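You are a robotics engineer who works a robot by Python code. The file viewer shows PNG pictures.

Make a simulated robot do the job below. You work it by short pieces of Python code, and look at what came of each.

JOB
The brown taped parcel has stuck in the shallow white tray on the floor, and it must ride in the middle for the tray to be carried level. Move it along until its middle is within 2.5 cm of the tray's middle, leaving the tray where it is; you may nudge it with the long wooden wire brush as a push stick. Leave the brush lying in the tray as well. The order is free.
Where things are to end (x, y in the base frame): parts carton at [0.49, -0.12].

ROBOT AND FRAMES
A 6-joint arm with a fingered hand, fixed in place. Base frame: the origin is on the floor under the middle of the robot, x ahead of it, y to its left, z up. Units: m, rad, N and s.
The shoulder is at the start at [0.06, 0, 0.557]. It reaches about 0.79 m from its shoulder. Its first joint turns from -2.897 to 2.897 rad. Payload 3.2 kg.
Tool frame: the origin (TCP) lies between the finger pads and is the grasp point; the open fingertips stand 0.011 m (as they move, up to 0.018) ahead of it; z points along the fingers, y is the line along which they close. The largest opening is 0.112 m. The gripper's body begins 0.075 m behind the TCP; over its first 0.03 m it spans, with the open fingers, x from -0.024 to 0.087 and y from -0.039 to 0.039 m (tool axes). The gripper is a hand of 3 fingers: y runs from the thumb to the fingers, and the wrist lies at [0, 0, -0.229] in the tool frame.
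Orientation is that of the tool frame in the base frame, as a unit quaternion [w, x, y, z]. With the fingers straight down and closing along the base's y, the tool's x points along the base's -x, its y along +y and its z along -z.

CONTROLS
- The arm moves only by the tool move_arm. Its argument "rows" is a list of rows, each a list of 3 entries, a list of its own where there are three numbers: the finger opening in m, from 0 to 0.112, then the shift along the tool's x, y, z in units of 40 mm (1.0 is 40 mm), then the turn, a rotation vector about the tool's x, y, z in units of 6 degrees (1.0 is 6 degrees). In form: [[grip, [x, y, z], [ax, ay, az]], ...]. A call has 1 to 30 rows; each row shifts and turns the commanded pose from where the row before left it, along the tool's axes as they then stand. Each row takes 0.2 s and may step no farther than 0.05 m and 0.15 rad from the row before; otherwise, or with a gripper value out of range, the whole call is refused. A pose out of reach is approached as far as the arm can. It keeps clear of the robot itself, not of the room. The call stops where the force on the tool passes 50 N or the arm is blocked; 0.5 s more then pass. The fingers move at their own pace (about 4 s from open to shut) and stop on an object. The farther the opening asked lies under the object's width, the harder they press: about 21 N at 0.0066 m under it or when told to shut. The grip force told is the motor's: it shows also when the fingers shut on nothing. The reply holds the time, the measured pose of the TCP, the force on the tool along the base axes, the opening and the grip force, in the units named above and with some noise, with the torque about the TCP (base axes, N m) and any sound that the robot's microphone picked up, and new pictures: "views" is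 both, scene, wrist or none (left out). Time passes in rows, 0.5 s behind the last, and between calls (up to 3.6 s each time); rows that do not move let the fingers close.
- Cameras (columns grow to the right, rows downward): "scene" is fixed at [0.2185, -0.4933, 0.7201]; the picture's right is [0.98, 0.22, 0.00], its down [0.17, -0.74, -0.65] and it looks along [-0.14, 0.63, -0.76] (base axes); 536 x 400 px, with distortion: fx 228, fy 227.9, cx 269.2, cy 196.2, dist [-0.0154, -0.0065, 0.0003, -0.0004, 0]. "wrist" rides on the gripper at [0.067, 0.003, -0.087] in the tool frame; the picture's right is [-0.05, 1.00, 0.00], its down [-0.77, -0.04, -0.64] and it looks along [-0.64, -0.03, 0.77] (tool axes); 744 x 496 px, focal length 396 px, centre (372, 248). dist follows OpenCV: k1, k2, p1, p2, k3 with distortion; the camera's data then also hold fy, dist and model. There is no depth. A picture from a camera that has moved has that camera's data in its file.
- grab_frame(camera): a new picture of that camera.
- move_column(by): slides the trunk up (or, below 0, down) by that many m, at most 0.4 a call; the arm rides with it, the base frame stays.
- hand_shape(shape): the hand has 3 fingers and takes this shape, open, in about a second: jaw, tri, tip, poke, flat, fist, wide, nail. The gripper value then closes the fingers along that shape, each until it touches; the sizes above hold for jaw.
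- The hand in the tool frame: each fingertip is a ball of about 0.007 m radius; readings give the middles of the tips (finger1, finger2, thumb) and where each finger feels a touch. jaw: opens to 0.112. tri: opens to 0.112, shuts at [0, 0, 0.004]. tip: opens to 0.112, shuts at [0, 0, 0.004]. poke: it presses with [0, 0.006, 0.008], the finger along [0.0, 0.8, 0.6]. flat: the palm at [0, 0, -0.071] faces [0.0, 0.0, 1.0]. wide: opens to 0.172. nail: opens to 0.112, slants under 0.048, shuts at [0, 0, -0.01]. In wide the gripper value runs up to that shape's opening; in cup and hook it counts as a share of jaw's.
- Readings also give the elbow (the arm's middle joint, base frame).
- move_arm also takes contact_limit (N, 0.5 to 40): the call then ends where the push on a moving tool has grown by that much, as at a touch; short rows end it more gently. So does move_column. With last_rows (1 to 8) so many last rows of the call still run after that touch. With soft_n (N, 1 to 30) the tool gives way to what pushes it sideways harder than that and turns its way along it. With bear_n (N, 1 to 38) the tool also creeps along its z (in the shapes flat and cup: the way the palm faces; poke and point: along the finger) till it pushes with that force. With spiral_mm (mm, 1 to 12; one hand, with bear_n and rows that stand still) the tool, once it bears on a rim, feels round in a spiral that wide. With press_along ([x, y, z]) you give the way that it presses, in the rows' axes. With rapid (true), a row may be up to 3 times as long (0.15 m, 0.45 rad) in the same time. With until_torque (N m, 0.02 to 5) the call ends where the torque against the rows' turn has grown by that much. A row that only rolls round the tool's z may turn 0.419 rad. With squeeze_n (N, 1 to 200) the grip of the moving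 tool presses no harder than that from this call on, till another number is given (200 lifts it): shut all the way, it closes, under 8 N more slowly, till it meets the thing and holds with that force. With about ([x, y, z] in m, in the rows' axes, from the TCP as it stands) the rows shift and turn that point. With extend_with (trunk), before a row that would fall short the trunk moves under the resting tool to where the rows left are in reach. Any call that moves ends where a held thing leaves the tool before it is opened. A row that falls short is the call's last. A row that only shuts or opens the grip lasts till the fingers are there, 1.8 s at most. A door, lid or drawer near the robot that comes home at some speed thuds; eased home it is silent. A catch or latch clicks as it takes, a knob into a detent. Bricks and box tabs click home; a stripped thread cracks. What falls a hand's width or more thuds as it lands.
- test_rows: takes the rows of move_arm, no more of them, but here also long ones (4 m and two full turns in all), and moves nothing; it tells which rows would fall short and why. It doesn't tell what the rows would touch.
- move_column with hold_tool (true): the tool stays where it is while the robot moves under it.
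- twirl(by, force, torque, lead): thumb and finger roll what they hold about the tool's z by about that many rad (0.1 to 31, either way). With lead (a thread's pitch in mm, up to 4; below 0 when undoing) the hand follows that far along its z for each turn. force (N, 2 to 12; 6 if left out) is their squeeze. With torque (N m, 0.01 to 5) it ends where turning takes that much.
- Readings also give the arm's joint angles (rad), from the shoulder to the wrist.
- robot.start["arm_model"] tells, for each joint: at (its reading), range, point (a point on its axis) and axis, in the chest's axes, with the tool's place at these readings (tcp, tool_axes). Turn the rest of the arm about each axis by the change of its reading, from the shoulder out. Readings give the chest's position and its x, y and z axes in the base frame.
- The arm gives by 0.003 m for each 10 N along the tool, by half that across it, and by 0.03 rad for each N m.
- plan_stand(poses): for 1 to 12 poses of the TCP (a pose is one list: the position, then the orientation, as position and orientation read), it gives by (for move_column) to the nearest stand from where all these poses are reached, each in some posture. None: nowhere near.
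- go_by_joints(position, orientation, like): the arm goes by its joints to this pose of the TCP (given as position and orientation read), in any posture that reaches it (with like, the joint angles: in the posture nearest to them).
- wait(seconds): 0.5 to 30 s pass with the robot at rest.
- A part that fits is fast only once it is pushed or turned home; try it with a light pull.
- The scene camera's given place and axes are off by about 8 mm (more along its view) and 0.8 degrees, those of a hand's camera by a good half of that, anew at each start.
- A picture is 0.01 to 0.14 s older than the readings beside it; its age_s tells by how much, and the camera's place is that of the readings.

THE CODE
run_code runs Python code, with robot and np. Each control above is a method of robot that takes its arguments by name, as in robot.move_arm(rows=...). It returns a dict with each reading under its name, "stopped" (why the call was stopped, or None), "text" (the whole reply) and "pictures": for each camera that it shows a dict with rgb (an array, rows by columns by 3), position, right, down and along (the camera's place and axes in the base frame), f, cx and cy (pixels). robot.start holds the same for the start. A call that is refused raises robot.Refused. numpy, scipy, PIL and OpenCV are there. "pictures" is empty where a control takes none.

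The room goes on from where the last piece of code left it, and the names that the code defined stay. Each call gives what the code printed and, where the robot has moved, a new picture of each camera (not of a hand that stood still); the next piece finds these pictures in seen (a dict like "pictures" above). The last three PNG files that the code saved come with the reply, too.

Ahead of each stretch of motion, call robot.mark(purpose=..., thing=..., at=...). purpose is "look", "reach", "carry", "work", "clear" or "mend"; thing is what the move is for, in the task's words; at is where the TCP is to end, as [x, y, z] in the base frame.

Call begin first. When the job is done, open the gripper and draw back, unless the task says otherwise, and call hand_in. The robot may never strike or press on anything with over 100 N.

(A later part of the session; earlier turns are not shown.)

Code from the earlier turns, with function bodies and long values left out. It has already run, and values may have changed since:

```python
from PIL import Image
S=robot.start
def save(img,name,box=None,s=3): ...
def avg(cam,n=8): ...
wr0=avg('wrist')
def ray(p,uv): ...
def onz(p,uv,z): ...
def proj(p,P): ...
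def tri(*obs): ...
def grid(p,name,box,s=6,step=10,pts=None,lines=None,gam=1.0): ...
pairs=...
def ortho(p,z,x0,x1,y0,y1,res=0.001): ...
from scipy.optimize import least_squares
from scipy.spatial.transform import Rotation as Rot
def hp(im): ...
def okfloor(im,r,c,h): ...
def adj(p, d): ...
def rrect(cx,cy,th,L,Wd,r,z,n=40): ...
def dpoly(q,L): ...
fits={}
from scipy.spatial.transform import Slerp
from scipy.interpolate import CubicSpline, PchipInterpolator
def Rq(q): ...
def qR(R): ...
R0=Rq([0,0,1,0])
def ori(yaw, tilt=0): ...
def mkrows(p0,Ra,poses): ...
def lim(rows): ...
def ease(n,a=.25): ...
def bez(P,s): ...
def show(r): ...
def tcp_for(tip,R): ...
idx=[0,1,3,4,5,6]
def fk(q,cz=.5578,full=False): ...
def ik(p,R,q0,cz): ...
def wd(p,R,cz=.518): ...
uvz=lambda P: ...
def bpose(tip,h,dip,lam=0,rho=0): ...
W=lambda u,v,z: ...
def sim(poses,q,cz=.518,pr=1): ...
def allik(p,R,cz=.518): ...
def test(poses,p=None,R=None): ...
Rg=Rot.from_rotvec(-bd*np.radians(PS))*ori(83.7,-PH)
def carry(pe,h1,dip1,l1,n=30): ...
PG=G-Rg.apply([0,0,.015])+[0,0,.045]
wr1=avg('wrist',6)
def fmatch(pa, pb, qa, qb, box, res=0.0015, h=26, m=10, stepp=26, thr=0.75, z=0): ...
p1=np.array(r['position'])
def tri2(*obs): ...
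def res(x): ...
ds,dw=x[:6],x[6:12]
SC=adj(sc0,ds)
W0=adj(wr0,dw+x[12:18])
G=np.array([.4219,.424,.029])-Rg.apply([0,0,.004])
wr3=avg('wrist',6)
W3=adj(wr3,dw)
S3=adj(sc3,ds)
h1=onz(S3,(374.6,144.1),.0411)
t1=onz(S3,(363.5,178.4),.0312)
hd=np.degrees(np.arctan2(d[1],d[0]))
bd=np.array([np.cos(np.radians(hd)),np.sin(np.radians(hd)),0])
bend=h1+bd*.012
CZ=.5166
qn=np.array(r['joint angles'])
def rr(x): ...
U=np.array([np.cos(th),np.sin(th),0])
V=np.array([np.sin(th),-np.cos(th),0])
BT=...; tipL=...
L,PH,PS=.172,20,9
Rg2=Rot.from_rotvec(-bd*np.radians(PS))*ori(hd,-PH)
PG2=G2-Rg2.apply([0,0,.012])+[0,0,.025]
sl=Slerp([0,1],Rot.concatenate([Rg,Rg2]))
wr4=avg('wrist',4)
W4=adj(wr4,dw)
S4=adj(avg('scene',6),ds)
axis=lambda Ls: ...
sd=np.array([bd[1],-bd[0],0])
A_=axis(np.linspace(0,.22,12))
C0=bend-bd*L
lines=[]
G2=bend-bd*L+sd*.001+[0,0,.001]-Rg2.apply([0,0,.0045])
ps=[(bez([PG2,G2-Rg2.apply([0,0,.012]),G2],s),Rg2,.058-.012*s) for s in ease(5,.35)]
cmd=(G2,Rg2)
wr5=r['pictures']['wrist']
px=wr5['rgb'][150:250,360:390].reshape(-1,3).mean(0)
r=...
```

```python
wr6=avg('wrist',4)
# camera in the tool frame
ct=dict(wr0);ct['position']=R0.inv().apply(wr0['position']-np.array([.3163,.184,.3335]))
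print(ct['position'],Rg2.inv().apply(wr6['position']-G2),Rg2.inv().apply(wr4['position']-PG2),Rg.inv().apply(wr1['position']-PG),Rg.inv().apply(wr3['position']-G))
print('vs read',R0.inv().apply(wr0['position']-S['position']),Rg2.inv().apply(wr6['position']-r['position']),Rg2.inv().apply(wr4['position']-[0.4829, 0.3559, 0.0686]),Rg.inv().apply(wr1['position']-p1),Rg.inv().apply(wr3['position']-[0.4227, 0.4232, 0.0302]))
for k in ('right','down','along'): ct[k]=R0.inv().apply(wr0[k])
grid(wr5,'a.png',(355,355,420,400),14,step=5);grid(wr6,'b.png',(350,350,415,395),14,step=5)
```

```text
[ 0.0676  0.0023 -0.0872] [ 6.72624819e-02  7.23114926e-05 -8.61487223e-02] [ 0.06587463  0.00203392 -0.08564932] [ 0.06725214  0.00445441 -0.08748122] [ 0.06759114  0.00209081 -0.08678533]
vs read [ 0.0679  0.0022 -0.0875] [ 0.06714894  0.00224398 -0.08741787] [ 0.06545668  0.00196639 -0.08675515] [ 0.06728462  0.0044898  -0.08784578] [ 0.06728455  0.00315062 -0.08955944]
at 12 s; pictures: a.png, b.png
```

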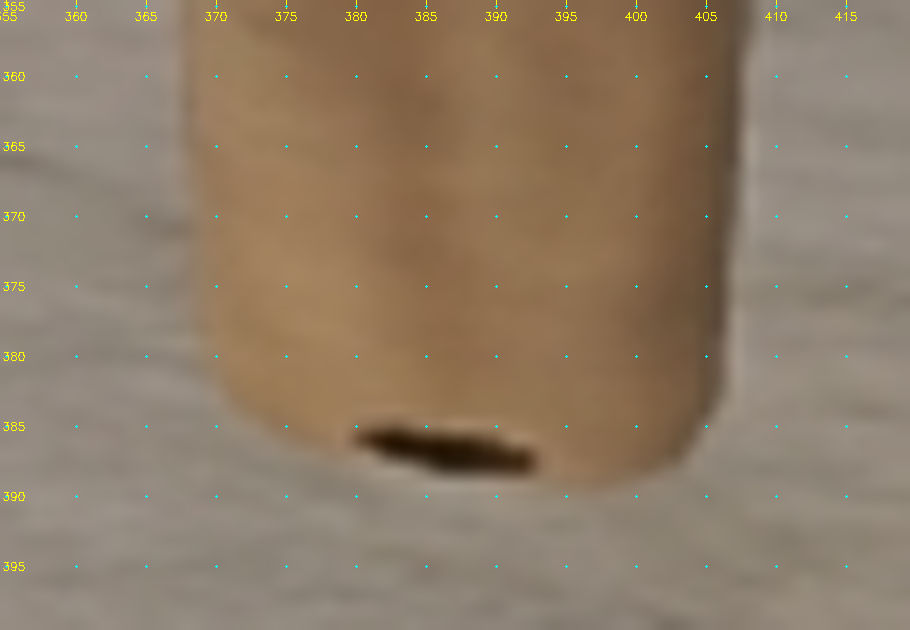

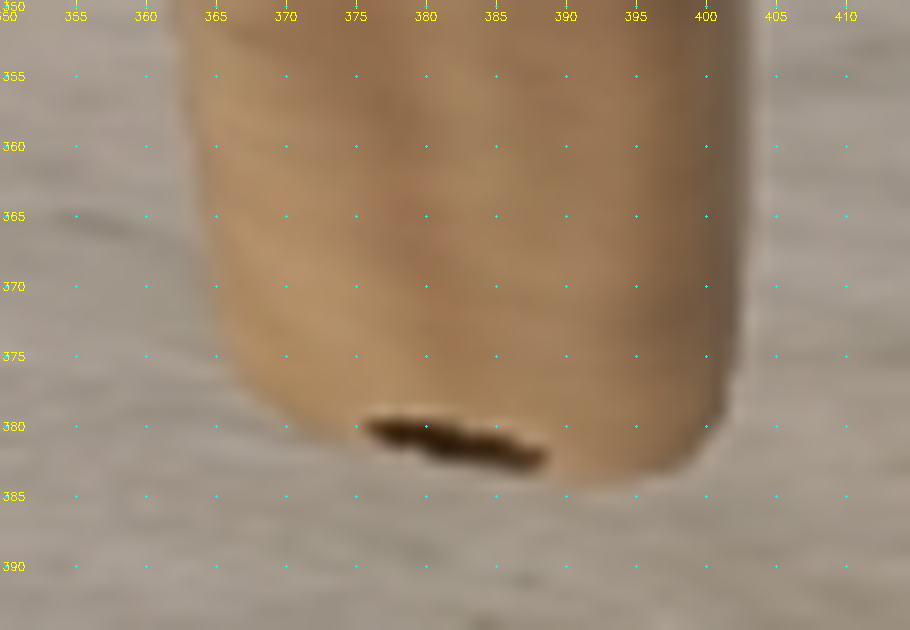

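```python
ct['position']=np.array([.0672,.0026,-.087]);CT=adj(ct,dw)
PC=np.array([0,0,.0045])
def hole_tool(uv,D=None):
    o_,v=ray(CT,uv);b_=(o_-PC)@v;t=-b_+np.sqrt(b_**2-(o_-PC)@(o_-PC)+D**2);return o_+v*t
hw=(h1+np.array([.5263,.5203,.0411]))/2
D=np.linalg.norm(hw-(G2+[.001,0,0]+Rg2.apply(PC)));print(D,Rg2.inv().apply(hw-G2),hole_tool((386.3,386.8),D),hole_tool((382.2,381.3),D))
def setbrush(uv,roll=11.5):
    global BT,tipL
    H=hole_tool(uv,D);a=(H-PC)/D
    y=np.array([0,1.,0]);y-=a*(a@y);y/=np.linalg.norm(y);x=-a;z=np.cross(x,y)
    Bt=Rot.from_matrix(np.c_[x,y,z])*Rot.from_euler('x',-roll,degrees=True)*Rot.from_euler('y',np.arcsin(.012/D))
    BT=Bt.inv();tipL=H+Bt.apply([-.002,0,.0075])   # middle of the handle's rounded end (about 10 mm short of its very end)
    return H
print((Rg2.inv()*ori(hd)).as_euler('xyz',degrees=True))
setbrush((382.2,381.3));print(BT.inv().as_euler('xyz',degrees=True),tipL)
cor=np.array([tri((SC,pairs[k][0]),(W0,pairs[k][1]))[0] for k in list(pairs)[:3]])
Pc=(cor[0]+cor[2])/2;print('parcel',Pc,uvz(Pc),[uvz(c) for c in cor],'goal',uvz(np.array([.49,-.12,0])))
for h,dip,l,rho in [(-118,55,5,-12),(-120,55,10,-5),(-120,55,0,-18),(-122,52,0,-22),(-125,50,0,-25),(-115,55,12,0)]:
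    p,R=bpose(W(.194,.05,.06),h,dip,l,rho);B=R*BT.inv()
    print(h,dip,l,rho,wd(p,R,CZ).round(3),'axis uvz',np.round([B.apply([-1,0,0])@e for e in (U,V,[0,0,1])],2),'width.u',round(B.apply([0,1,0])@U,2),[s[idx].round(2).tolist() for s in allik(p,R,CZ) if s[5]>0])
for h,dip,l,rho in [(-125,35,0,-22),(-128,35,0,-15),(-128,40,0,-15),(-128,40,0,-5)]:
  for u,v in ((.16,.04),(.10,.025)):
    p,R=bpose(W(u,v,.04),h,dip,l,rho);print(h,dip,rho,u,wd(p,R,CZ).round(3),[s[idx].round(2).tolist() for s in allik(p,R,CZ) if s[5]>0])
```

```text
0.16223407451780728 [-0.15607965 -0.00133343  0.04957348] [-0.15591784 -0.00054799  0.04932435] [-0.15490428 -0.00303287  0.05261821]
[-9.00000000e+00  2.00000000e+01 -8.74652537e-15]
[-11.45937094  21.41289616   0.2399647 ] [-0.15408891 -0.00153939  0.0601915 ]
parcel [ 0.555  -0.0498  0.0669] [0.0988 0.0283 0.0669] [array([ 0.0117, -0.0225,  0.0667]), array([ 0.1806, -0.0306,  0.0659]), array([0.1859, 0.0791, 0.0671])] goal [ 0.0079 -0.0016  0.    ]
-118 55 5 -12 0.53 axis uvz [-0.57  0.04 -0.82] width.u -0.23 [[-0.02, 1.39, 0.92, 0.68, 0.73, -0.37]]
-120 55 10 -5 0.526 axis uvz [-0.57  0.09 -0.82] width.u -0.16 [[-0.02, 1.38, 0.95, 0.7, 0.73, -0.46]]
-120 55 0 -18 0.535 axis uvz [-0.57 -0.05 -0.82] width.u -0.34 [[-0.03, 1.42, 0.85, 0.63, 0.7, -0.18]]
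-122 52 0 -22 0.534 axis uvz [-0.61 -0.08 -0.79] width.u -0.41 [[-0.07, 1.41, 0.87, 0.54, 0.57, 0.04]]
-125 50 0 -25 0.535 axis uvz [-0.63 -0.12 -0.77] width.u -0.48 [[-0.11, 1.42, 0.86, 0.39, 0.48, 0.31]]
-115 55 12 0 0.536 axis uvz [-0.57  0.17 -0.8 ] width.u -0.01 [[-0.02, 1.42, 0.84, 0.54, 0.9, -0.51]]
-125 35 -22 0.16 0.579 []
-125 35 -22 0.1 0.536 [[-0.08, 1.49, 0.84, -0.04, 0.63, 0.52]]
-128 35 -15 0.16 0.598 []
-128 35 -15 0.1 0.557 [[-0.05, 1.64, 0.47, -0.07, 0.98, 0.36]]
-128 40 -15 0.16 0.578 []
-128 40 -15 0.1 0.539 [[-0.01, 1.48, 0.81, 0.18, 0.74, 0.23]]
-128 40 -5 0.16 0.605 []
-128 40 -5 0.1 0.568 []
at 12 s; pictures: none, as the robot has not moved
```

```python
ENT=(-120,60,0,-16)
tip_pre=W(.206,.054,.092)
pe,Re=bpose(tip_pre,*ENT)
B0=Rg2*BT.inv();e0=B0.as_euler('ZYX',degrees=True);e1=np.array([ENT[0],ENT[1],ENT[3]]);print(e0)
n=30
sr=np.r_[0,ease(n-1,.1)];sp=ease(n,.12)
car=[]
for i in range(n):
    e=e0+(e1-e0)*sr[i]
    e[2]=e0[2]+(e1[2]-e0[2])*sr[i]-8*np.sin(np.pi*sr[i]); e[1]=e0[1]+(e1[1]-e0[1])*sr[i]**1.5
    car.append((bez([G2,G2+[-.01,-.02,.22],pe+[-.08,.03,.01],pe],sp[i]),Rot.from_euler('ZYX',e,degrees=True)*R0.inv()*R0*Rot.identity(),0))
# brush frame relative to the upright hand frame
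e0=(B0*R0.inv()).as_euler('ZYX',degrees=True);e1=(Re*BT.inv()*R0.inv()).as_euler('ZYX',degrees=True);print(e0,e1)
car=[]
for i in range(n):
    e=e0+(e1-e0)*sr[i]
    e[1]=e0[1]+(e1[1]-e0[1])*sr[i]**1.2
    car.append((bez([G2,G2+[-.01,-.02,.22],pe+[-.09,.02,.01],pe],sp[i]),Rot.from_euler('ZYX',e,degrees=True)*R0*BT,0))
rows=mkrows(*cmd,car);print(lim(rows))
sim(car,np.array(r['joint angles']),CZ,2)
headL=PC+BT.inv().apply([.095,0,.029])
for p,R,_ in car[::2]+car[-1:]: print((p+R.apply(tipL)).round(3),(p+R.apply(headL)).round(3))
print(robot.test_rows(rows=rows)['text'])
```

```text
[-104.02865978   -1.36069808  177.46102219]
[75.97134022  1.36069808  2.53897781] [-120.   60.   16.]
(30, np.float64(0.0216), np.float64(0.146))
0 [0.486 0.359 0.038] [-0.66  1.74  0.73  0.23  0.37 -2.65] 0.0 dq 0.07
2 [0.486 0.355 0.064] [-0.67  1.61  0.91  0.15  0.31 -2.46] 0.0 dq 0.16
4 [0.488 0.344 0.105] [-0.69  1.47  1.05 -0.2   0.37 -1.9 ] 0.0 dq 0.27
6 [0.492 0.328 0.139] [-0.69  1.38  1.06 -0.36  0.55 -1.6 ] 0.0 dq 0.12
8 [0.5   0.308 0.168] [-0.66  1.34  1.01 -0.39  0.78 -1.47] 0.0 dq 0.11
10 [0.511 0.285 0.19 ] [-0.61  1.34  0.9  -0.4   1.01 -1.39] 0.0 dq 0.12
12 [0.524 0.26  0.208] [-0.53  1.37  0.75 -0.4   1.24 -1.32] 0.0 dq 0.12
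14 [0.538 0.234 0.221] [-0.44  1.44  0.53 -0.4   1.48 -1.27] 0.0 dq 0.12
16 [0.555 0.208 0.23 ] [-0.35  1.52  0.33 -0.39  1.67 -1.18] 0.0041 dq 0.07
18 [0.573 0.183 0.236] [-0.25  1.52  0.33 -0.29  1.68 -1.03] 0.0095 dq 0.08
20 [0.592 0.16  0.239] [-0.16  1.52  0.33 -0.17  1.64 -0.86] 0.0113 dq 0.09
22 [0.612 0.139 0.239] [-0.08  1.54  0.33 -0.03  1.56 -0.68] 0.0087 dq 0.09
24 [0.632 0.123 0.238] [-0.02  1.6   0.24  0.1   1.49 -0.48] 0.0002 dq 0.1
26 [0.652 0.112 0.237] [ 0.01  2.06  0.03 -0.4   2.51 -0.34] 0.3727 dq 0.13
28 [0.664 0.109 0.235] [ 0.01  2.06  0.03 -0.51  2.65 -0.18] 0.4131 dq 0.06
29 [0.665 0.108 0.235] [ 0.01  2.06  0.03 -0.53  2.67 -0.17] 0.4187 dq 0.02
[0.527 0.519 0.034] [0.463 0.268 0.007]
[0.541 0.511 0.058] [0.454 0.266 0.034]
[0.578 0.482 0.091] [0.434 0.265 0.08 ]
[0.615 0.437 0.115] [0.419 0.265 0.121]
[0.645 0.38  0.132] [0.411 0.266 0.156]
[0.666 0.316 0.143] [0.413 0.268 0.186]
[0.678 0.25  0.149] [0.425 0.269 0.211]
[0.68  0.186 0.149] [0.446 0.269 0.232]
[0.674 0.129 0.146] [0.476 0.265 0.249]
[0.662 0.081 0.14 ] [0.514 0.257 0.263]
[0.648 0.046 0.132] [0.556 0.245 0.274]
[0.634 0.025 0.122] [0.6   0.228 0.283]
[0.625 0.018 0.111] [0.644 0.207 0.29 ]
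[0.622 0.024 0.1  ] [0.685 0.185 0.296]
[0.623 0.035 0.093] [0.707 0.17  0.3  ]
[0.623 0.037 0.092] [0.71  0.169 0.3  ]
would fall short: row 17, 18, 19, 20, 21, 22, 24 (row 17: the arm is stretched; short by 0.006 m and 0.052 rad; another posture of the arm reaches the last pose; with extend_with the robot looks for a place from which the rows are in reach)
fingertips at the last pose, as now bent (base frame): [[0.687, 0.107, 0.239], [0.679, 0.094, 0.226], [0.65, 0.121, 0.231]]
at 12 s; pictures: scene, wrist
```

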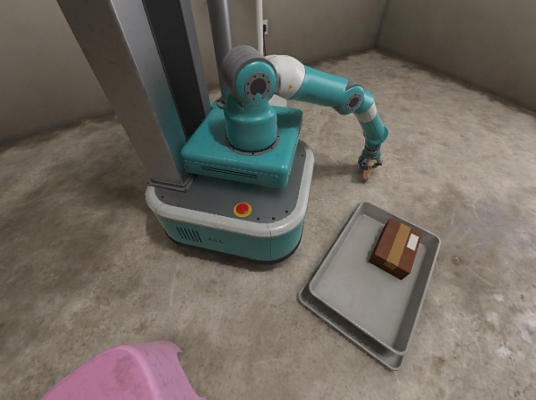

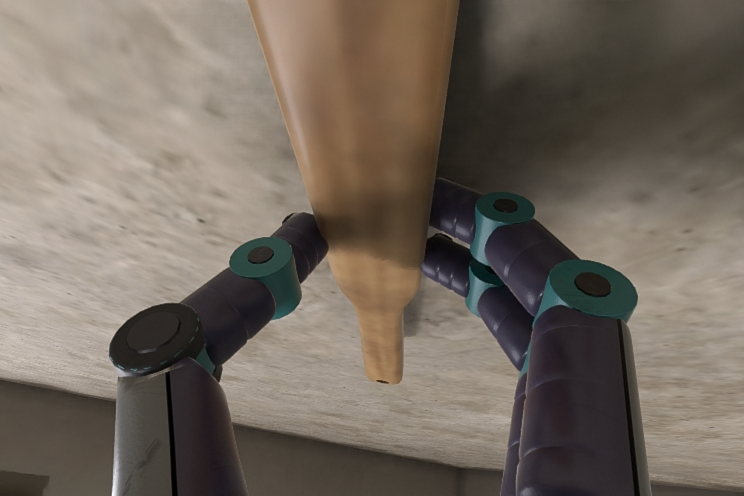

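```python
car=[]
for i in range(n):
    e=e0+(e1-e0)*sr[i]
    e[1]=e0[1]+(e1[1]-e0[1])*sr[i]**1.5
    e[2]+=10*np.sin(np.pi*sr[i]**1.8)
    car.append((bez([G2,G2+[-.01,-.02,.2],pe+[-.11,.02,-.015],pe],sp[i]),Rot.from_euler('ZYX',e,degrees=True)*R0*BT,0))
rows=mkrows(*cmd,car);print(lim(rows),np.round([np.linalg.norm(x[2])*np.radians(6) for x in rows],3))
qe=sim(car,np.array(r['joint angles']),CZ,2)
for p,R,_ in car[::2]+car[-1:]: print(uvz(p+R.apply(tipL)),wd(p,R,CZ).round(3))
print(robot.test_rows(rows=rows)['text'])
```

```text
(30, np.float64(0.0197), np.float64(0.147)) [0.    0.023 0.068 0.114 0.133 0.134 0.136 0.137 0.138 0.14  0.141 0.143
 0.144 0.145 0.146 0.147 0.147 0.147 0.147 0.146 0.144 0.142 0.139 0.136
 0.133 0.13  0.127 0.107 0.063 0.021]
0 [0.486 0.359 0.037] [-0.66  1.74  0.73  0.23  0.37 -2.65] 0.0 dq 0.07
2 [0.486 0.355 0.061] [-0.67  1.62  0.9   0.19  0.29 -2.49] 0.0 dq 0.13
4 [0.487 0.344 0.098] [-0.69  1.48  1.07 -0.14  0.29 -1.92] 0.0 dq 0.29
6 [0.491 0.328 0.13 ] [-0.68  1.38  1.13 -0.31  0.41 -1.56] 0.0 dq 0.14
8 [0.497 0.308 0.155] [-0.65  1.32  1.14 -0.33  0.56 -1.39] 0.0 dq 0.08
10 [0.506 0.285 0.176] [-0.6   1.28  1.11 -0.3   0.71 -1.28] 0.0 dq 0.07
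12 [0.517 0.26  0.192] [-0.52  1.26  1.07 -0.24  0.84 -1.18] 0.0 dq 0.06
14 [0.531 0.234 0.204] [-0.44  1.25  1.03 -0.17  0.93 -1.08] 0.0 dq 0.05
16 [0.546 0.208 0.213] [-0.35  1.25  1.   -0.09  0.99 -0.97] 0.0 dq 0.06
18 [0.564 0.183 0.22 ] [-0.26  1.26  0.97  0.01  1.01 -0.85] 0.0 dq 0.06
20 [0.583 0.16  0.224] [-0.17  1.27  0.94  0.11  1.02 -0.72] 0.0 dq 0.07
22 [0.604 0.139 0.228] [-0.1   1.29  0.91  0.23  1.   -0.59] 0.0 dq 0.07
24 [0.627 0.123 0.231] [-0.04  1.32  0.88  0.36  0.97 -0.46] 0.0 dq 0.07
26 [0.65  0.112 0.233] [-0.    1.34  0.86  0.53  0.9  -0.36] 0.0 dq 0.09
28 [0.663 0.109 0.235] [ 0.01  1.34  0.91  0.7   0.8  -0.33] 0.0 dq 0.07
29 [0.665 0.108 0.235] [ 0.01  1.34  0.92  0.73  0.79 -0.33] 0.0 dq 0.03
[ 0.6047 -0.2339  0.0337] 0.545
[ 0.603  -0.2182  0.0568] 0.53
[ 0.5919 -0.1724  0.0894] 0.513
[ 0.5662 -0.121   0.1136] 0.506
[ 0.5273 -0.0707  0.1303] 0.506
[ 0.4779 -0.025   0.1405] 0.509
[0.4217 0.0132 0.1451] 0.514
[0.3628 0.042  0.1451] 0.518
[0.3061 0.0605 0.1414] 0.522
[0.2561 0.0692 0.1347] 0.524
[0.2171 0.07   0.1261] 0.527
[0.1922 0.0658 0.1165] 0.53
[0.1834 0.0602 0.1068] 0.533
[0.1908 0.0565 0.098 ] 0.534
[0.204  0.054  0.0926] 0.53
[0.206 0.054 0.092] 0.53
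every row is in reach
fingertips at the last pose, as now bent (base frame): [[0.687, 0.107, 0.238], [0.679, 0.094, 0.226], [0.65, 0.121, 0.231]]
at 12 s; pictures: scene, wrist
```

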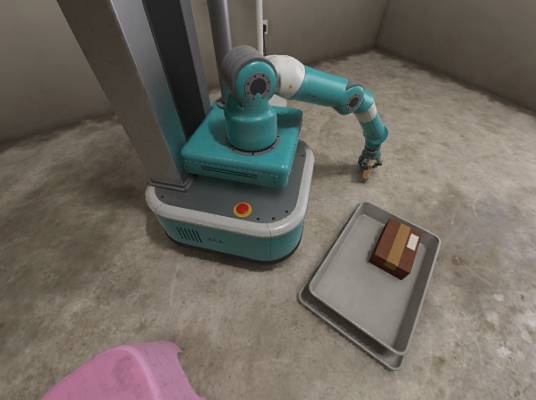

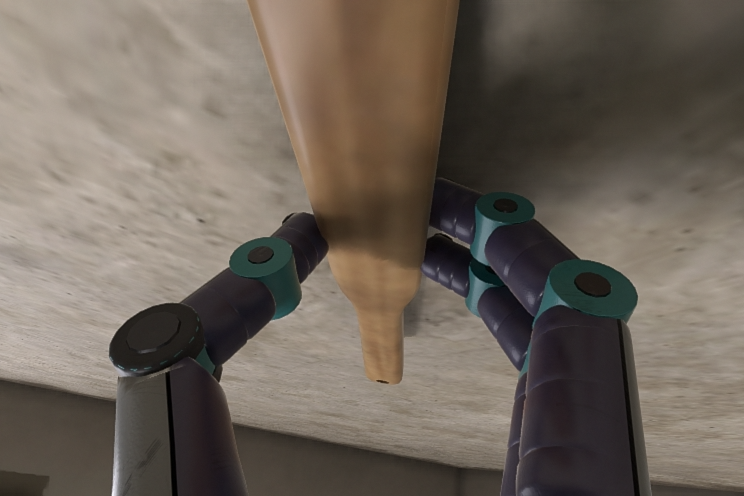

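```python
robot.mark(purpose="carry",thing="long wooden wire brush",at=[float(v) for v in pe])
r=robot.move_arm(rows=rows);show(r);cmd=(pe,Re);print(pe,qR(Re))
wr7=avg('wrist',4);W7=adj(wr7,dw);sc7=avg('scene',6);S7=adj(sc7,ds)
def boxl(c,yaw,Lb=.169,Wb=.11,z0=.0083,z1=.0668):
    a=np.array([np.cos(yaw),np.sin(yaw),0])*Lb/2;b=np.array([np.sin(yaw),-np.cos(yaw),0])*Wb/2;c=np.array([c[0],c[1],0])
    Q=[c+a+b,c+a-b,c-a-b,c-a+b,c+a+b]
    return [np.array(Q)+[0,0,z1],np.array(Q)+[0,0,z0]]
Py=np.arctan2(*(cor[1]-cor[0])[[1,0]])
grid(W7,'a.png',(150,250,600,496),3,step=20,lines=[proj(W7,rrect(*fits['up'])),proj(W7,boxl(Pc,Py)[0])],gam=.8)
grid(S7,'b.png',(370,180,470,280),10,lines=[proj(S7,boxl(Pc,Py)[0])],pts=proj(S7,[tip_pre,pe+Re.apply(hole_tool((382.2,381.3),D))]))
```

```text
stopped None
clock 18.3
position [0.6657, 0.1082, 0.2362]
orientation [-0.14, 0.828, 0.453, 0.3]
force [0.0, -0.1, -1.6]
ft_torque [-0.02, 0.02, 0.03]
width 0.0267
finger_force 21.4
fingertips [[0.0098, 0.0174, 0.0039], [-0.0104, 0.019, 0.0038], [0.0, -0.0188, 0.0019]]
joint angles [0.01, 1.346, 0.0, 0.901, 0.719, 0.799, -0.328]
touch [[0.0089, 0.0155, 0.0021], [-0.0091, 0.0154, 0.0054], [-0.0003, -0.0142, 0.0012]]
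joints allow a turn about the tool's z of [3.316, -2.618]
[0.66522019 0.10821944 0.23519407] [-0.13843727350305807, 0.8287216077933354, 0.45091069741667616, 0.3012227764241534]
at 18 s; pictures: scene, wrist, a.png, b.png
```

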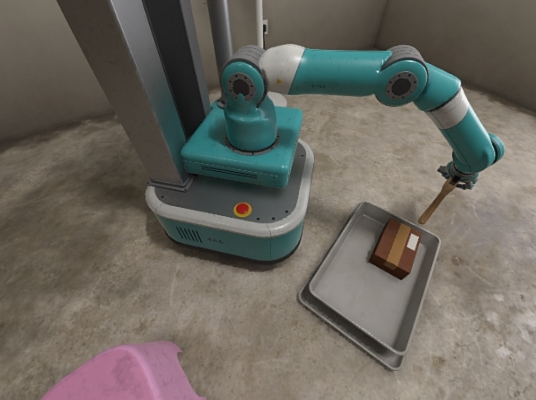

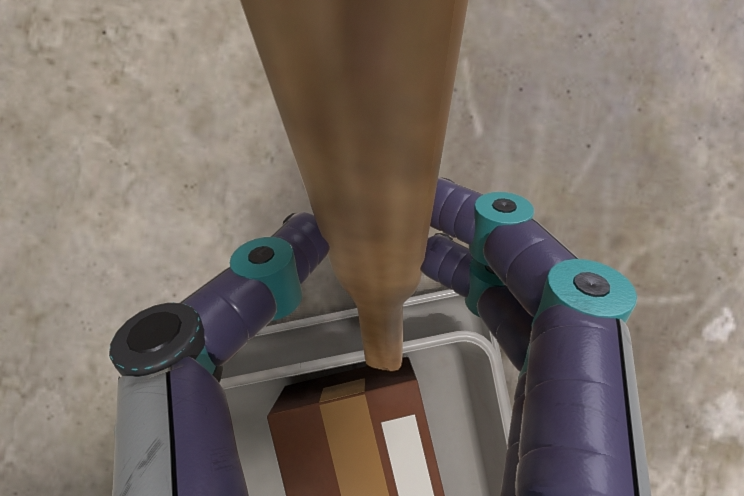

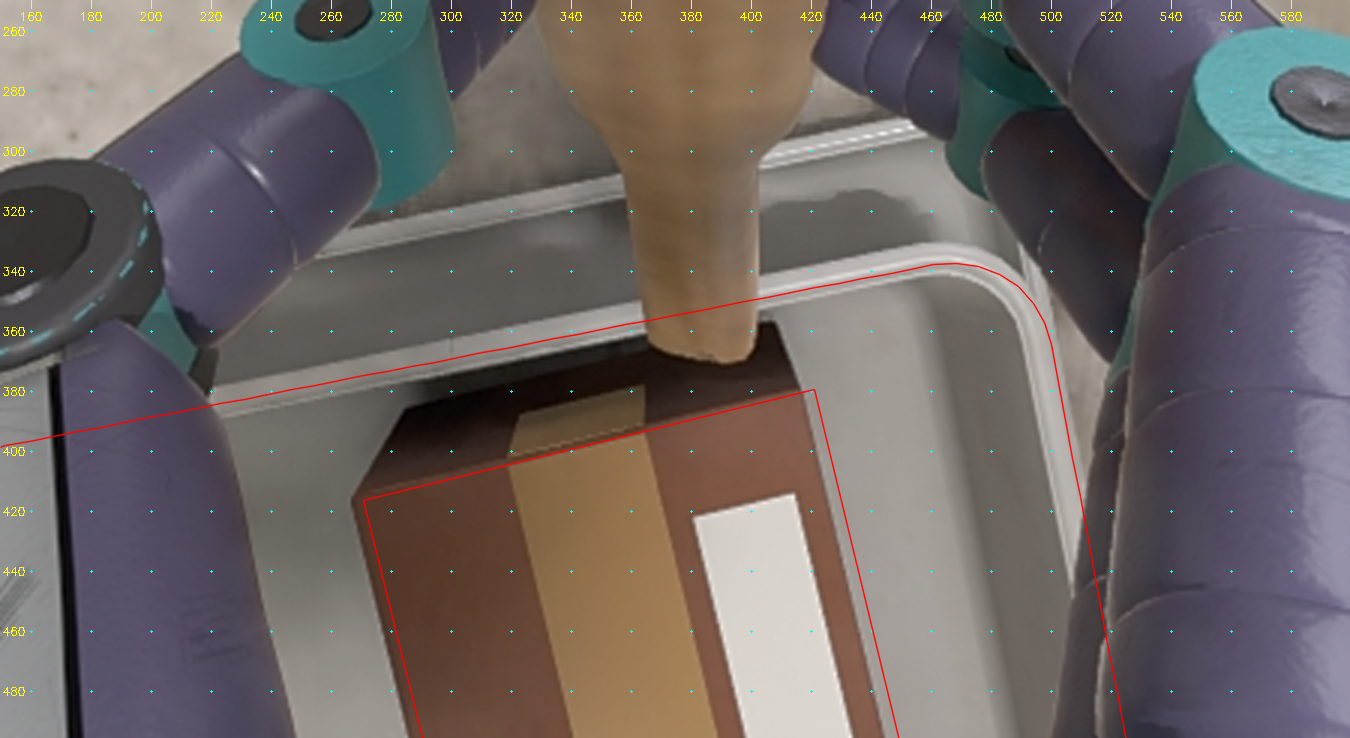

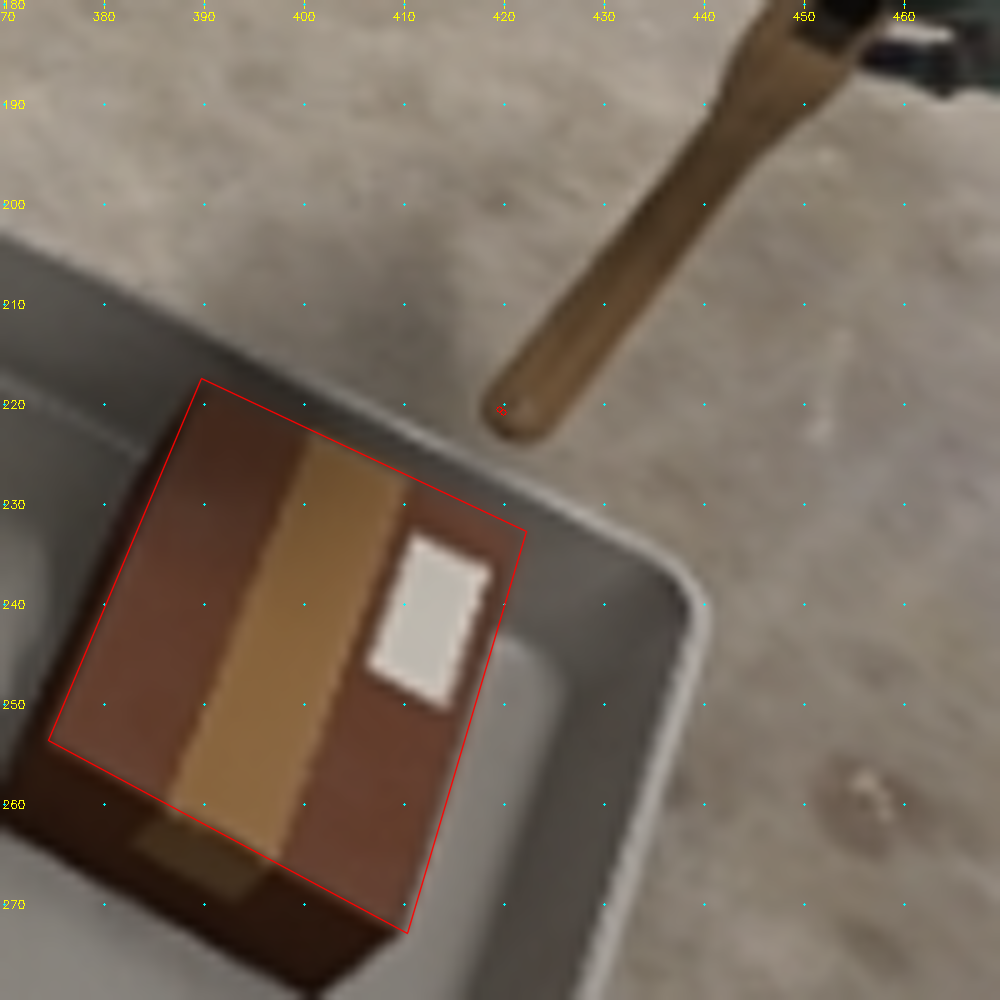

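```python
H=setbrush((382.3,367.5));print(BT.inv().as_euler('xyz',degrees=True),tipL)
def camat(p,R):
    c=dict(CT);c['position']=np.array(p)+R.apply(CT['position'])
    for k in ('right','down','along'):c[k]=R.apply(CT[k])
    return c
Wc=camat(pe,Re)
print('tip cmd',uvz(pe+Re.apply(tipL)),'read',uvz(np.array(r['position'])+Rq(r['orientation']).apply(tipL)))
for nm,uv,z in [('c-v',(266.7,415.7),.0668),('c+v',(416.5,380),.0668),('tape',(364.7,392.5),.0668),('rim in',(350,361),.064),('rim in',(410,350.3),.064),('rim out',(410,341),.064),('bot',(408.5,356),.0083),('bot',(284.5,385.5),.0083)]:
    print(nm,uvz(onz(Wc,uv,z)),uvz(onz(W7,uv,z)))
for k,uv in [('top -x +y',(266.7,415.7)),('top +x +y',(416.5,380)),('lab -x +y',(381,422)),('lab +x +y',(414.3,413.7))]:
    X,e=tri((SC,pairs[k][0]),(W0,pairs[k][1]),(W7,uv));print(k,uvz(X),e)
print(proj(S7,[pe+Re.apply(tipL),pe+Re.apply(H)]),tri((S7,(421.5,220)),(W7,proj(CT,tipL)[0])),pe+Re.apply(tipL))
```

```text
[-11.48536956  24.46890298   0.13036584] [-0.15090324 -0.00123938  0.06832774]
tip cmd [0.2134 0.0557 0.0877] read [0.2135 0.0562 0.0887]
c-v [ 0.1824 -0.0345  0.0668] [ 0.1816 -0.0333  0.0668]
c+v [0.1863 0.0746 0.0668] [0.1861 0.076  0.0668]
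tape [0.1848 0.0368 0.0668] [0.1845 0.0381 0.0668]
rim in [0.2081 0.0306 0.064 ] [0.2077 0.0318 0.064 ]
rim in [0.2072 0.0743 0.064 ] [0.207  0.0756 0.064 ]
rim out [0.2138 0.0756 0.064 ] [0.2136 0.0768 0.064 ]
bot [0.1865 0.075  0.0083] [0.1864 0.0763 0.0083]
bot [ 0.1826 -0.0341  0.0083] [ 0.1819 -0.0329  0.0083]
top -x +y [ 0.1808 -0.0318  0.0667] [0.0014, 0.0009, 0.0017]
top +x +y [0.1859 0.0776 0.0677] [0.0015, 0.0004, 0.0018]
lab -x +y [0.1613 0.0471 0.0683] [0.0013, 0.0005, 0.0017]
lab +x +y [0.1625 0.0719 0.0685] [0.0017, 0.0007, 0.0022]
[[420.24455168 220.32187053]
 [419.80554113 220.12532213]] (array([0.6295, 0.0428, 0.091 ]), [0.0005, 0.0005]) [0.62761807 0.04295303 0.08765296]
at 18 s; pictures: none, as the robot has not moved
```

```python
def bp(tip,e):
    R=Rot.from_euler('ZYX',e,degrees=True)*R0*BT;return np.array(tip)-R.apply(tipL),R
eb=lambda R:(R*BT.inv()*R0.inv()).as_euler('ZYX',degrees=True)
ea=eb(Re);print(ea)
t0_=uvz(pe+Re.apply(tipL))
way=np.array([t0_,[.2025,.052,.078],[.1958,.05,.065],[.187,.0475,.053],[.165,.041,.044]])
ss=np.r_[0,np.cumsum(np.linalg.norm(np.diff(way,axis=0),axis=1))];ss/=ss[-1];sp_=PchipInterpolator(ss,way)
ez=np.array([-124,51,20.])
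st=[]
for s in ease(16,.15):
    k=np.clip((s-.4)/.6,0,1);k=k*k*(2-k)
    st.append((*bp(W(*sp_(s)),ea+(ez-ea)*k),0))
rows=mkrows(*cmd,st);print(lim(rows));sim(st,np.array(r['joint angles']),CZ,3)
t=robot.test_rows(rows=rows)['text'];print(t)
if t.startswith('every'):
    robot.mark(purpose="work",thing="brown taped parcel",at=[float(v) for v in st[-1][0]])
    r=robot.move_arm(rows=rows,contact_limit=8);show(r);cmd=st[-1][:2];print(cmd[0],qR(cmd[1]))
```

```text
[-119.2473405    63.03658878   16.645063  ]
(16, np.float64(0.0058), np.float64(0.04))
0 [0.665 0.108 0.235] [ 0.01  1.34  0.92  0.73  0.79 -0.34] 0.0 dq 0.02
3 [0.658 0.1   0.226] [ 0.03  1.33  0.97  0.79  0.77 -0.41] 0.0 dq 0.02
6 [0.653 0.095 0.213] [ 0.04  1.35  0.99  0.82  0.75 -0.45] 0.0 dq 0.01
9 [0.652 0.094 0.196] [ 0.02  1.38  0.97  0.77  0.68 -0.35] 0.0 dq 0.06
12 [0.654 0.094 0.18 ] [-0.03  1.4   0.92  0.58  0.61 -0.06] 0.0 dq 0.1
15 [0.653 0.091 0.173] [-0.05  1.42  0.9   0.45  0.58  0.11] 0.0 dq 0.02
every row is in reach
fingertips at the last pose, as now bent (base frame): [[0.674, 0.088, 0.174], [0.664, 0.074, 0.166], [0.64, 0.105, 0.168]]
stopped None
clock 21.9
position [0.654, 0.0912, 0.173]
orientation [-0.056, 0.878, 0.416, 0.23]
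force [0.2, 0.6, -1.6]
ft_torque [0.03, -0.01, -0.02]
width 0.0269
finger_force 21.2
fingertips [[0.0098, 0.0174, 0.0039], [-0.0104, 0.019, 0.0038], [0.0, -0.0188, 0.0019]]
joint angles [-0.051, 1.422, 0.0, 0.89, 0.44, 0.59, 0.112]
touch [[0.0085, 0.0153, 0.0035], [-0.0093, 0.0152, 0.0054], [-0.0001, -0.0149, 0.0024]]
joints allow a turn about the tool's z of [2.793, -3.142]
[0.6532601  0.09108766 0.17262502] [-0.05533088090286227, 0.877872558643464, 0.41656827907620336, 0.22967179466965806]
at 22 s; pictures: scene, wrist
```

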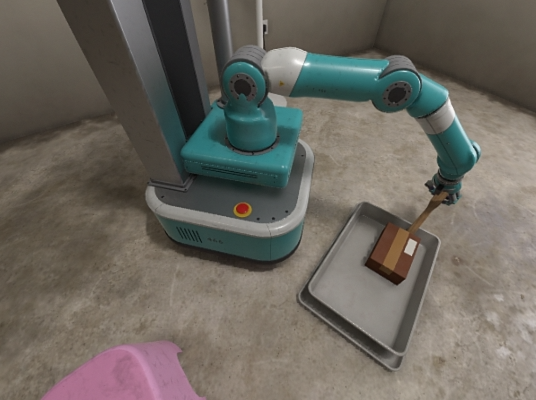

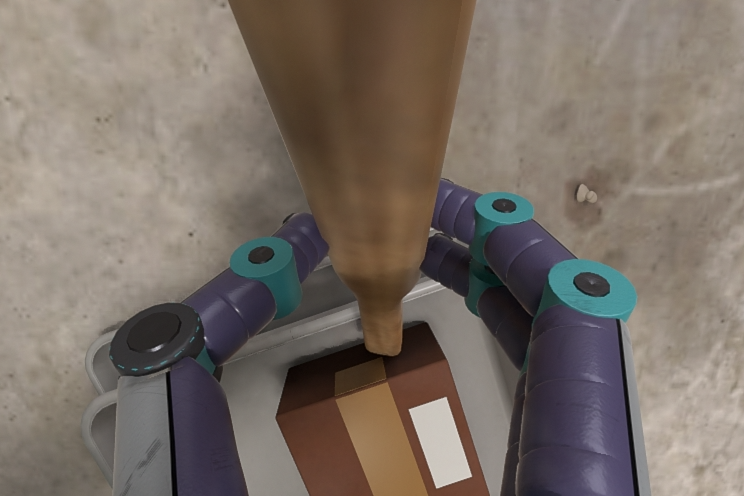

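```python
wr8=avg('wrist',4);sc8=avg('scene',6);S8=adj(sc8,ds)
H=setbrush((382.5,353));print(BT.inv().as_euler('xyz',degrees=True),tipL,eb(cmd[1]))
Wc=camat(*cmd);Wc['rgb']=wr8['rgb']
print('tip',uvz(cmd[0]+cmd[1].apply(tipL)))
for nm,uv,z in [('c-v',(275.7,415.7),.0668),('c+v',(445.5,359),.0668),('bot',(427,322),.0083),('bot',(290,367.5),.0083)]:
    print(nm,uvz(onz(Wc,uv,z)))
from scipy.ndimage import map_coordinates
from scipy.optimize import minimize
def samp(p,P):
    uv=proj(p,P);im=p['rgb'].astype(float)
    return np.stack([map_coordinates(im[...,c],[uv[:,1],uv[:,0]],order=1) for c in range(3)],1)
ga,gb=[g.ravel() for g in np.meshgrid(np.linspace(-.092,.082,70),np.linspace(-.058,.062,50))]
def topP(x):
    a=np.array([np.cos(x[2]),np.sin(x[2])]);b=np.array([a[1],-a[0]])
    return np.c_[x[:2]+ga[:,None]*a+gb[:,None]*b,np.full(len(ga),.0668)]
T0=samp(SC,topP(np.r_[Pc[:2],Py]))
def parcel(p,x0):
    f=lambda x:-np.corrcoef(samp(p,topP(x)).ravel(),T0.ravel())[0,1]
    best=min(([x0[0]+i,x0[1]+j,x0[2]+k] for i in np.arange(-.02,.021,.008) for j in np.arange(-.02,.021,.008) for k in np.arange(-.3,.31,.1)),key=lambda x:f(np.array(x)))
    o=minimize(f,best,method='Nelder-Mead',options=dict(xatol=1e-4,initial_simplex=np.array(best)+np.r_[np.zeros((1,3)),np.diag([.004,.004,.04])]));return o.x,-o.fun
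x8,c_=parcel(S8,[.54,-.07,Py]);print(x8,np.degrees(x8[2]),c_,uvz(np.r_[x8[:2],0]),np.degrees(Py))
grid(S8,'a.png',(290,180,470,380),5,step=20,lines=[proj(S8,rrect(*fits['up'])),proj(S8,boxl(x8,x8[2])[0])])
grid(Wc,'b.png',(230,280,520,496),4,step=20,gam=.7,lines=[proj(Wc,boxl(x8,x8[2])[0])])
```

```text
[-1.15398481e+01  2.77507333e+01 -2.26862952e-02] [-0.14700416 -0.00084202  0.07686278] [-122.94014973   54.221146     20.82951467]
tip [0.1718 0.0439 0.0382]
c-v [ 0.1631 -0.0311  0.0668]
c+v [0.1627 0.0767 0.0668]
bot [0.1614 0.0773 0.0083]
bot [ 0.162  -0.0305  0.0083]
[ 0.54393878 -0.06934751  1.14508409] 65.60848550297213 0.9884811625361987 [0.0764 0.0264 0.    ] 68.12307717415739
at 22 s; pictures: a.png, b.png
```

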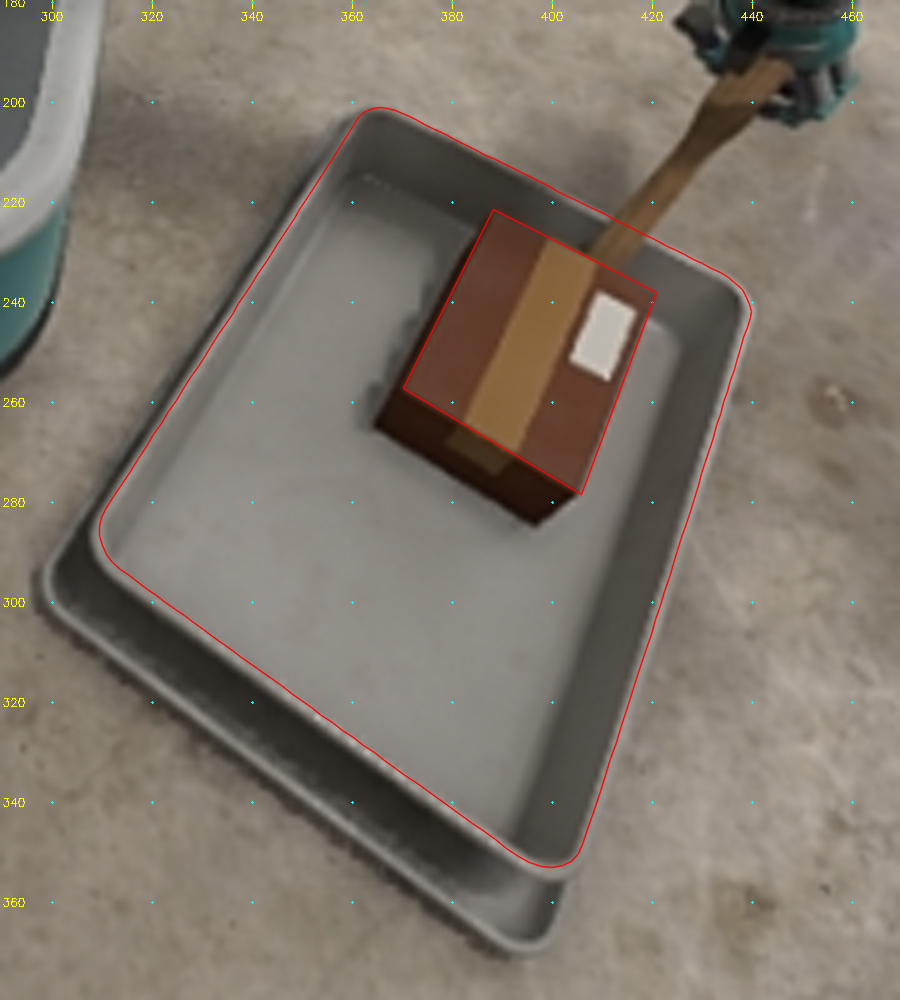

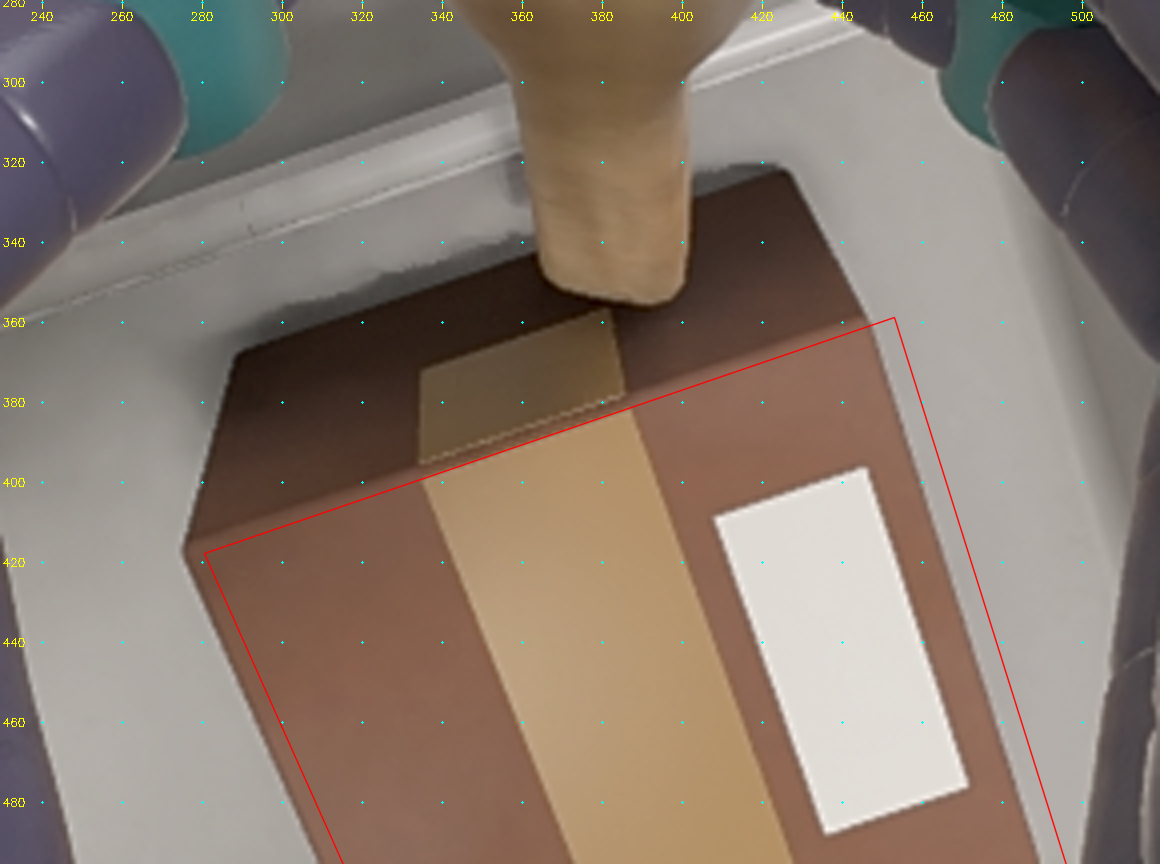

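```python
def pushsim(c,psi,tip,dtip,mu=.4,cc=.087,n=200):
    # u,v frame; psi = turn of the parcel's +u end toward +v
    c=np.array(c,float);tip=np.array(tip,float);d=np.array(dtip)/n
    for _ in range(n):
        a=np.array([np.cos(psi),np.sin(psi)]);b=np.array([-a[1],a[0]]);rho=(tip[:2]-c)@b;rx=.085
        dn=d[:2]@a;dt=d[:2]@b
        def mot(t):
            f=np.array([-1,t]);w=(rx*f[1]-rho*f[0])/cc**2;vc=f+w*np.array([-rho,rx]);k=dn/vc[0];return f*k,w*k,vc[1]*k
        lo,hi=-mu,mu
        for _ in range(25):
            t=(lo+hi)/2;s=dt-mot(t)[2]
            if t<mu*s/np.hypot(s,abs(d[2])+1e-9):lo=t
            else:hi=t
        v,w,_=mot(t);c+=a*v[0]+b*v[1];psi+=w;tip+=d
    return c.round(4),round(np.degrees(psi),1),round(rho,4)
for mu in (.3,.4,.6):print(mu,pushsim([.0988,.0283],np.radians(-2.7),[.194,.053,.065],[-.0235,-.006,-.027],mu))
for dv in (-.01,-.018,-.026,-.034):
    for dz in (0,-.012):
        print(dv,dz,[pushsim([.0764,.0264],-.004,[.17,.047,.038],[-.077,dv,dz],mu) for mu in (.3,.45)])
for u,v in ((.13,.035),(.095,.026)):
    print(u,[(dip,ro,round(float(wd(*bp(W(u,v,.036),[-126,dip,ro]),CZ)),3)) for dip in (40,44,48) for ro in (20,24,28)])
```

```text
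0.3 (array([0.0766, 0.0267]), np.float64(0.1), np.float64(0.0201))
0.4 (array([0.0765, 0.0263]), np.float64(-0.1), np.float64(0.0209))
0.6 (array([0.0764, 0.0257]), np.float64(-0.5), np.float64(0.0221))
-0.01 0 [(array([0.0008, 0.0114]), np.float64(3.2), np.float64(0.0205)), (array([0.0008, 0.0114]), np.float64(3.2), np.float64(0.0205))]
-0.01 -0.012 [(array([0.0009, 0.0148]), np.float64(4.3), np.float64(0.0152)), (array([0.0009, 0.0139]), np.float64(4.0), np.float64(0.0166))]
-0.018 0 [(array([-0.0005,  0.008 ]), np.float64(0.0), np.float64(0.0209)), (array([-0.0005,  0.008 ]), np.float64(0.0), np.float64(0.0209))]
-0.018 -0.012 [(array([-0.0001,  0.013 ]), np.float64(1.7), np.float64(0.0132)), (array([-0.0002,  0.0116]), np.float64(1.2), np.float64(0.0154))]
-0.026 0 [(array([-0.0014,  0.0053]), np.float64(-2.9), np.float64(0.0204)), (array([-0.0015,  0.0047]), np.float64(-3.1), np.float64(0.0214))]
-0.026 -0.012 [(array([-0.0007,  0.0116]), np.float64(-0.8), np.float64(0.0108)), (array([-0.0009,  0.0095]), np.float64(-1.5), np.float64(0.014))]
-0.034 0 [(array([-0.0014,  0.0062]), np.float64(-4.7), np.float64(0.0145)), (array([-0.0024,  0.0016]), np.float64(-6.3), np.float64(0.0219))]
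-0.034 -0.012 [(array([-0.0008,  0.0107]), np.float64(-3.2), np.float64(0.0077)), (array([-0.0012,  0.0077]), np.float64(-4.2), np.float64(0.0123))]
0.13 [(40, 20, 0.562), (40, 24, 0.554), (40, 28, 0.546), (44, 20, 0.546), (44, 24, 0.537), (44, 28, 0.53), (48, 20, 0.531), (48, 24, 0.522), (48, 28, 0.514)]
0.095 [(40, 20, 0.538), (40, 24, 0.529), (40, 28, 0.521), (44, 20, 0.523), (44, 24, 0.514), (44, 28, 0.506), (48, 20, 0.509), (48, 24, 0.499), (48, 28, 0.491)]
at 22 s; pictures: none, as the robot has not moved
```

```python
ea=eb(cmd[1]);t0_=uvz(cmd[0]+cmd[1].apply(tipL));ez=np.array([-127,42,22.])
st=[(*bp(W(*(t0_+np.array([-.078,-.024,0])*s)),ea+(ez-ea)*(1-(1-min(s,1))**1.4)),0) for s in ease(20,.12)]
rows=mkrows(*cmd,st);print(lim(rows));sim(st,np.array(r['joint angles']),CZ,3)
for p,R,_ in st[::3]:
    a=uvz(p+R.apply(tipL));b=uvz(p);k=(.208-a[0])/(b[0]-a[0]);print('axis z over rim',round(a[2]+k*(b[2]-a[2]),3))
t=robot.test_rows(rows=rows)['text'];print(t)
if t.startswith('every'):
    robot.mark(purpose="work",thing="brown taped parcel",at=[float(v) for v in st[-1][0]])
    r=robot.move_arm(rows=rows,contact_limit=6);show(r);cmd=st[-1][:2];print(cmd[0],qR(cmd[1]))
    wr9=avg('wrist',4);S9=adj(avg('scene',6),ds)
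    x9,c_=parcel(S9,[.5,-.118,1.14]);print(x9,np.degrees(x9[2]),c_,uvz(np.r_[x9[:2],0]))
    Wc=camat(*cmd);Wc['rgb']=wr9['rgb']
    grid(S9,'a.png',(290,180,470,380),5,step=20,lines=[proj(S9,rrect(*fits['up'])),proj(S9,boxl(x9,x9[2])[0])])
    grid(Wc,'b.png',(230,260,520,496),4,step=20,gam=.7,lines=[proj(Wc,boxl(x9,x9[2])[0])])
```

```text
(20, np.float64(0.004), np.float64(0.018))
0 [0.653 0.091 0.172] [-0.05  1.42  0.9   0.44  0.58  0.11] 0.0 dq 0.01
3 [0.649 0.086 0.168] [-0.06  1.42  0.9   0.34  0.58  0.21] 0.0 dq 0.04
6 [0.645 0.079 0.163] [-0.06  1.42  0.9   0.24  0.58  0.32] 0.0 dq 0.03
9 [0.639 0.072 0.159] [-0.07  1.42  0.91  0.16  0.58  0.4 ] 0.0 dq 0.03
12 [0.634 0.064 0.154] [-0.07  1.41  0.93  0.09  0.58  0.46] 0.0 dq 0.02
15 [0.627 0.056 0.151] [-0.06  1.41  0.96  0.04  0.57  0.51] 0.0 dq 0.01
18 [0.621 0.048 0.149] [-0.05  1.39  1.    0.03  0.55  0.52] 0.0 dq 0.01
19 [0.62  0.047 0.149] [-0.05  1.39  1.01  0.03  0.55  0.52] 0.0 dq 0.01
axis z over rim 0.09
axis z over rim 0.1
axis z over rim 0.11
axis z over rim 0.119
axis z over rim 0.127
axis z over rim 0.135
axis z over rim 0.143
every row is in reach
fingertips at the last pose, as now bent (base frame): [[0.641, 0.043, 0.149], [0.628, 0.028, 0.145], [0.607, 0.061, 0.144]]
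stopped None
clock 26.5
position [0.6202, 0.0471, 0.1473]
orientation [0.013, 0.907, 0.395, 0.144]
force [0.9, 0.3, -1.2]
ft_torque [0.06, -0.02, 0.01]
width 0.0266
finger_force 20.9
fingertips [[0.0098, 0.0173, 0.0041], [-0.0098, 0.0179, 0.0041], [-0.0002, -0.02, 0.0032]]
joint angles [-0.054, 1.395, 0.0, 1.002, 0.031, 0.548, 0.522]
touch [[0.0085, 0.0138, 0.0033], [-0.0092, 0.0138, 0.0041], [0.0001, -0.0162, 0.0029]]
joints allow a turn about the tool's z of [2.443, -3.491]
[0.62033668 0.0471377  0.1490084 ] [0.011787287212436088, 0.9076619451854917, 0.39408381512432317, 0.1439055237971055]
[ 0.5120637  -0.11725887  1.12845686] 64.65581546578237 0.9807233092984138 [0.0196 0.0174 0.    ]
at 26 s; pictures: scene, wrist, a.png, b.png
```

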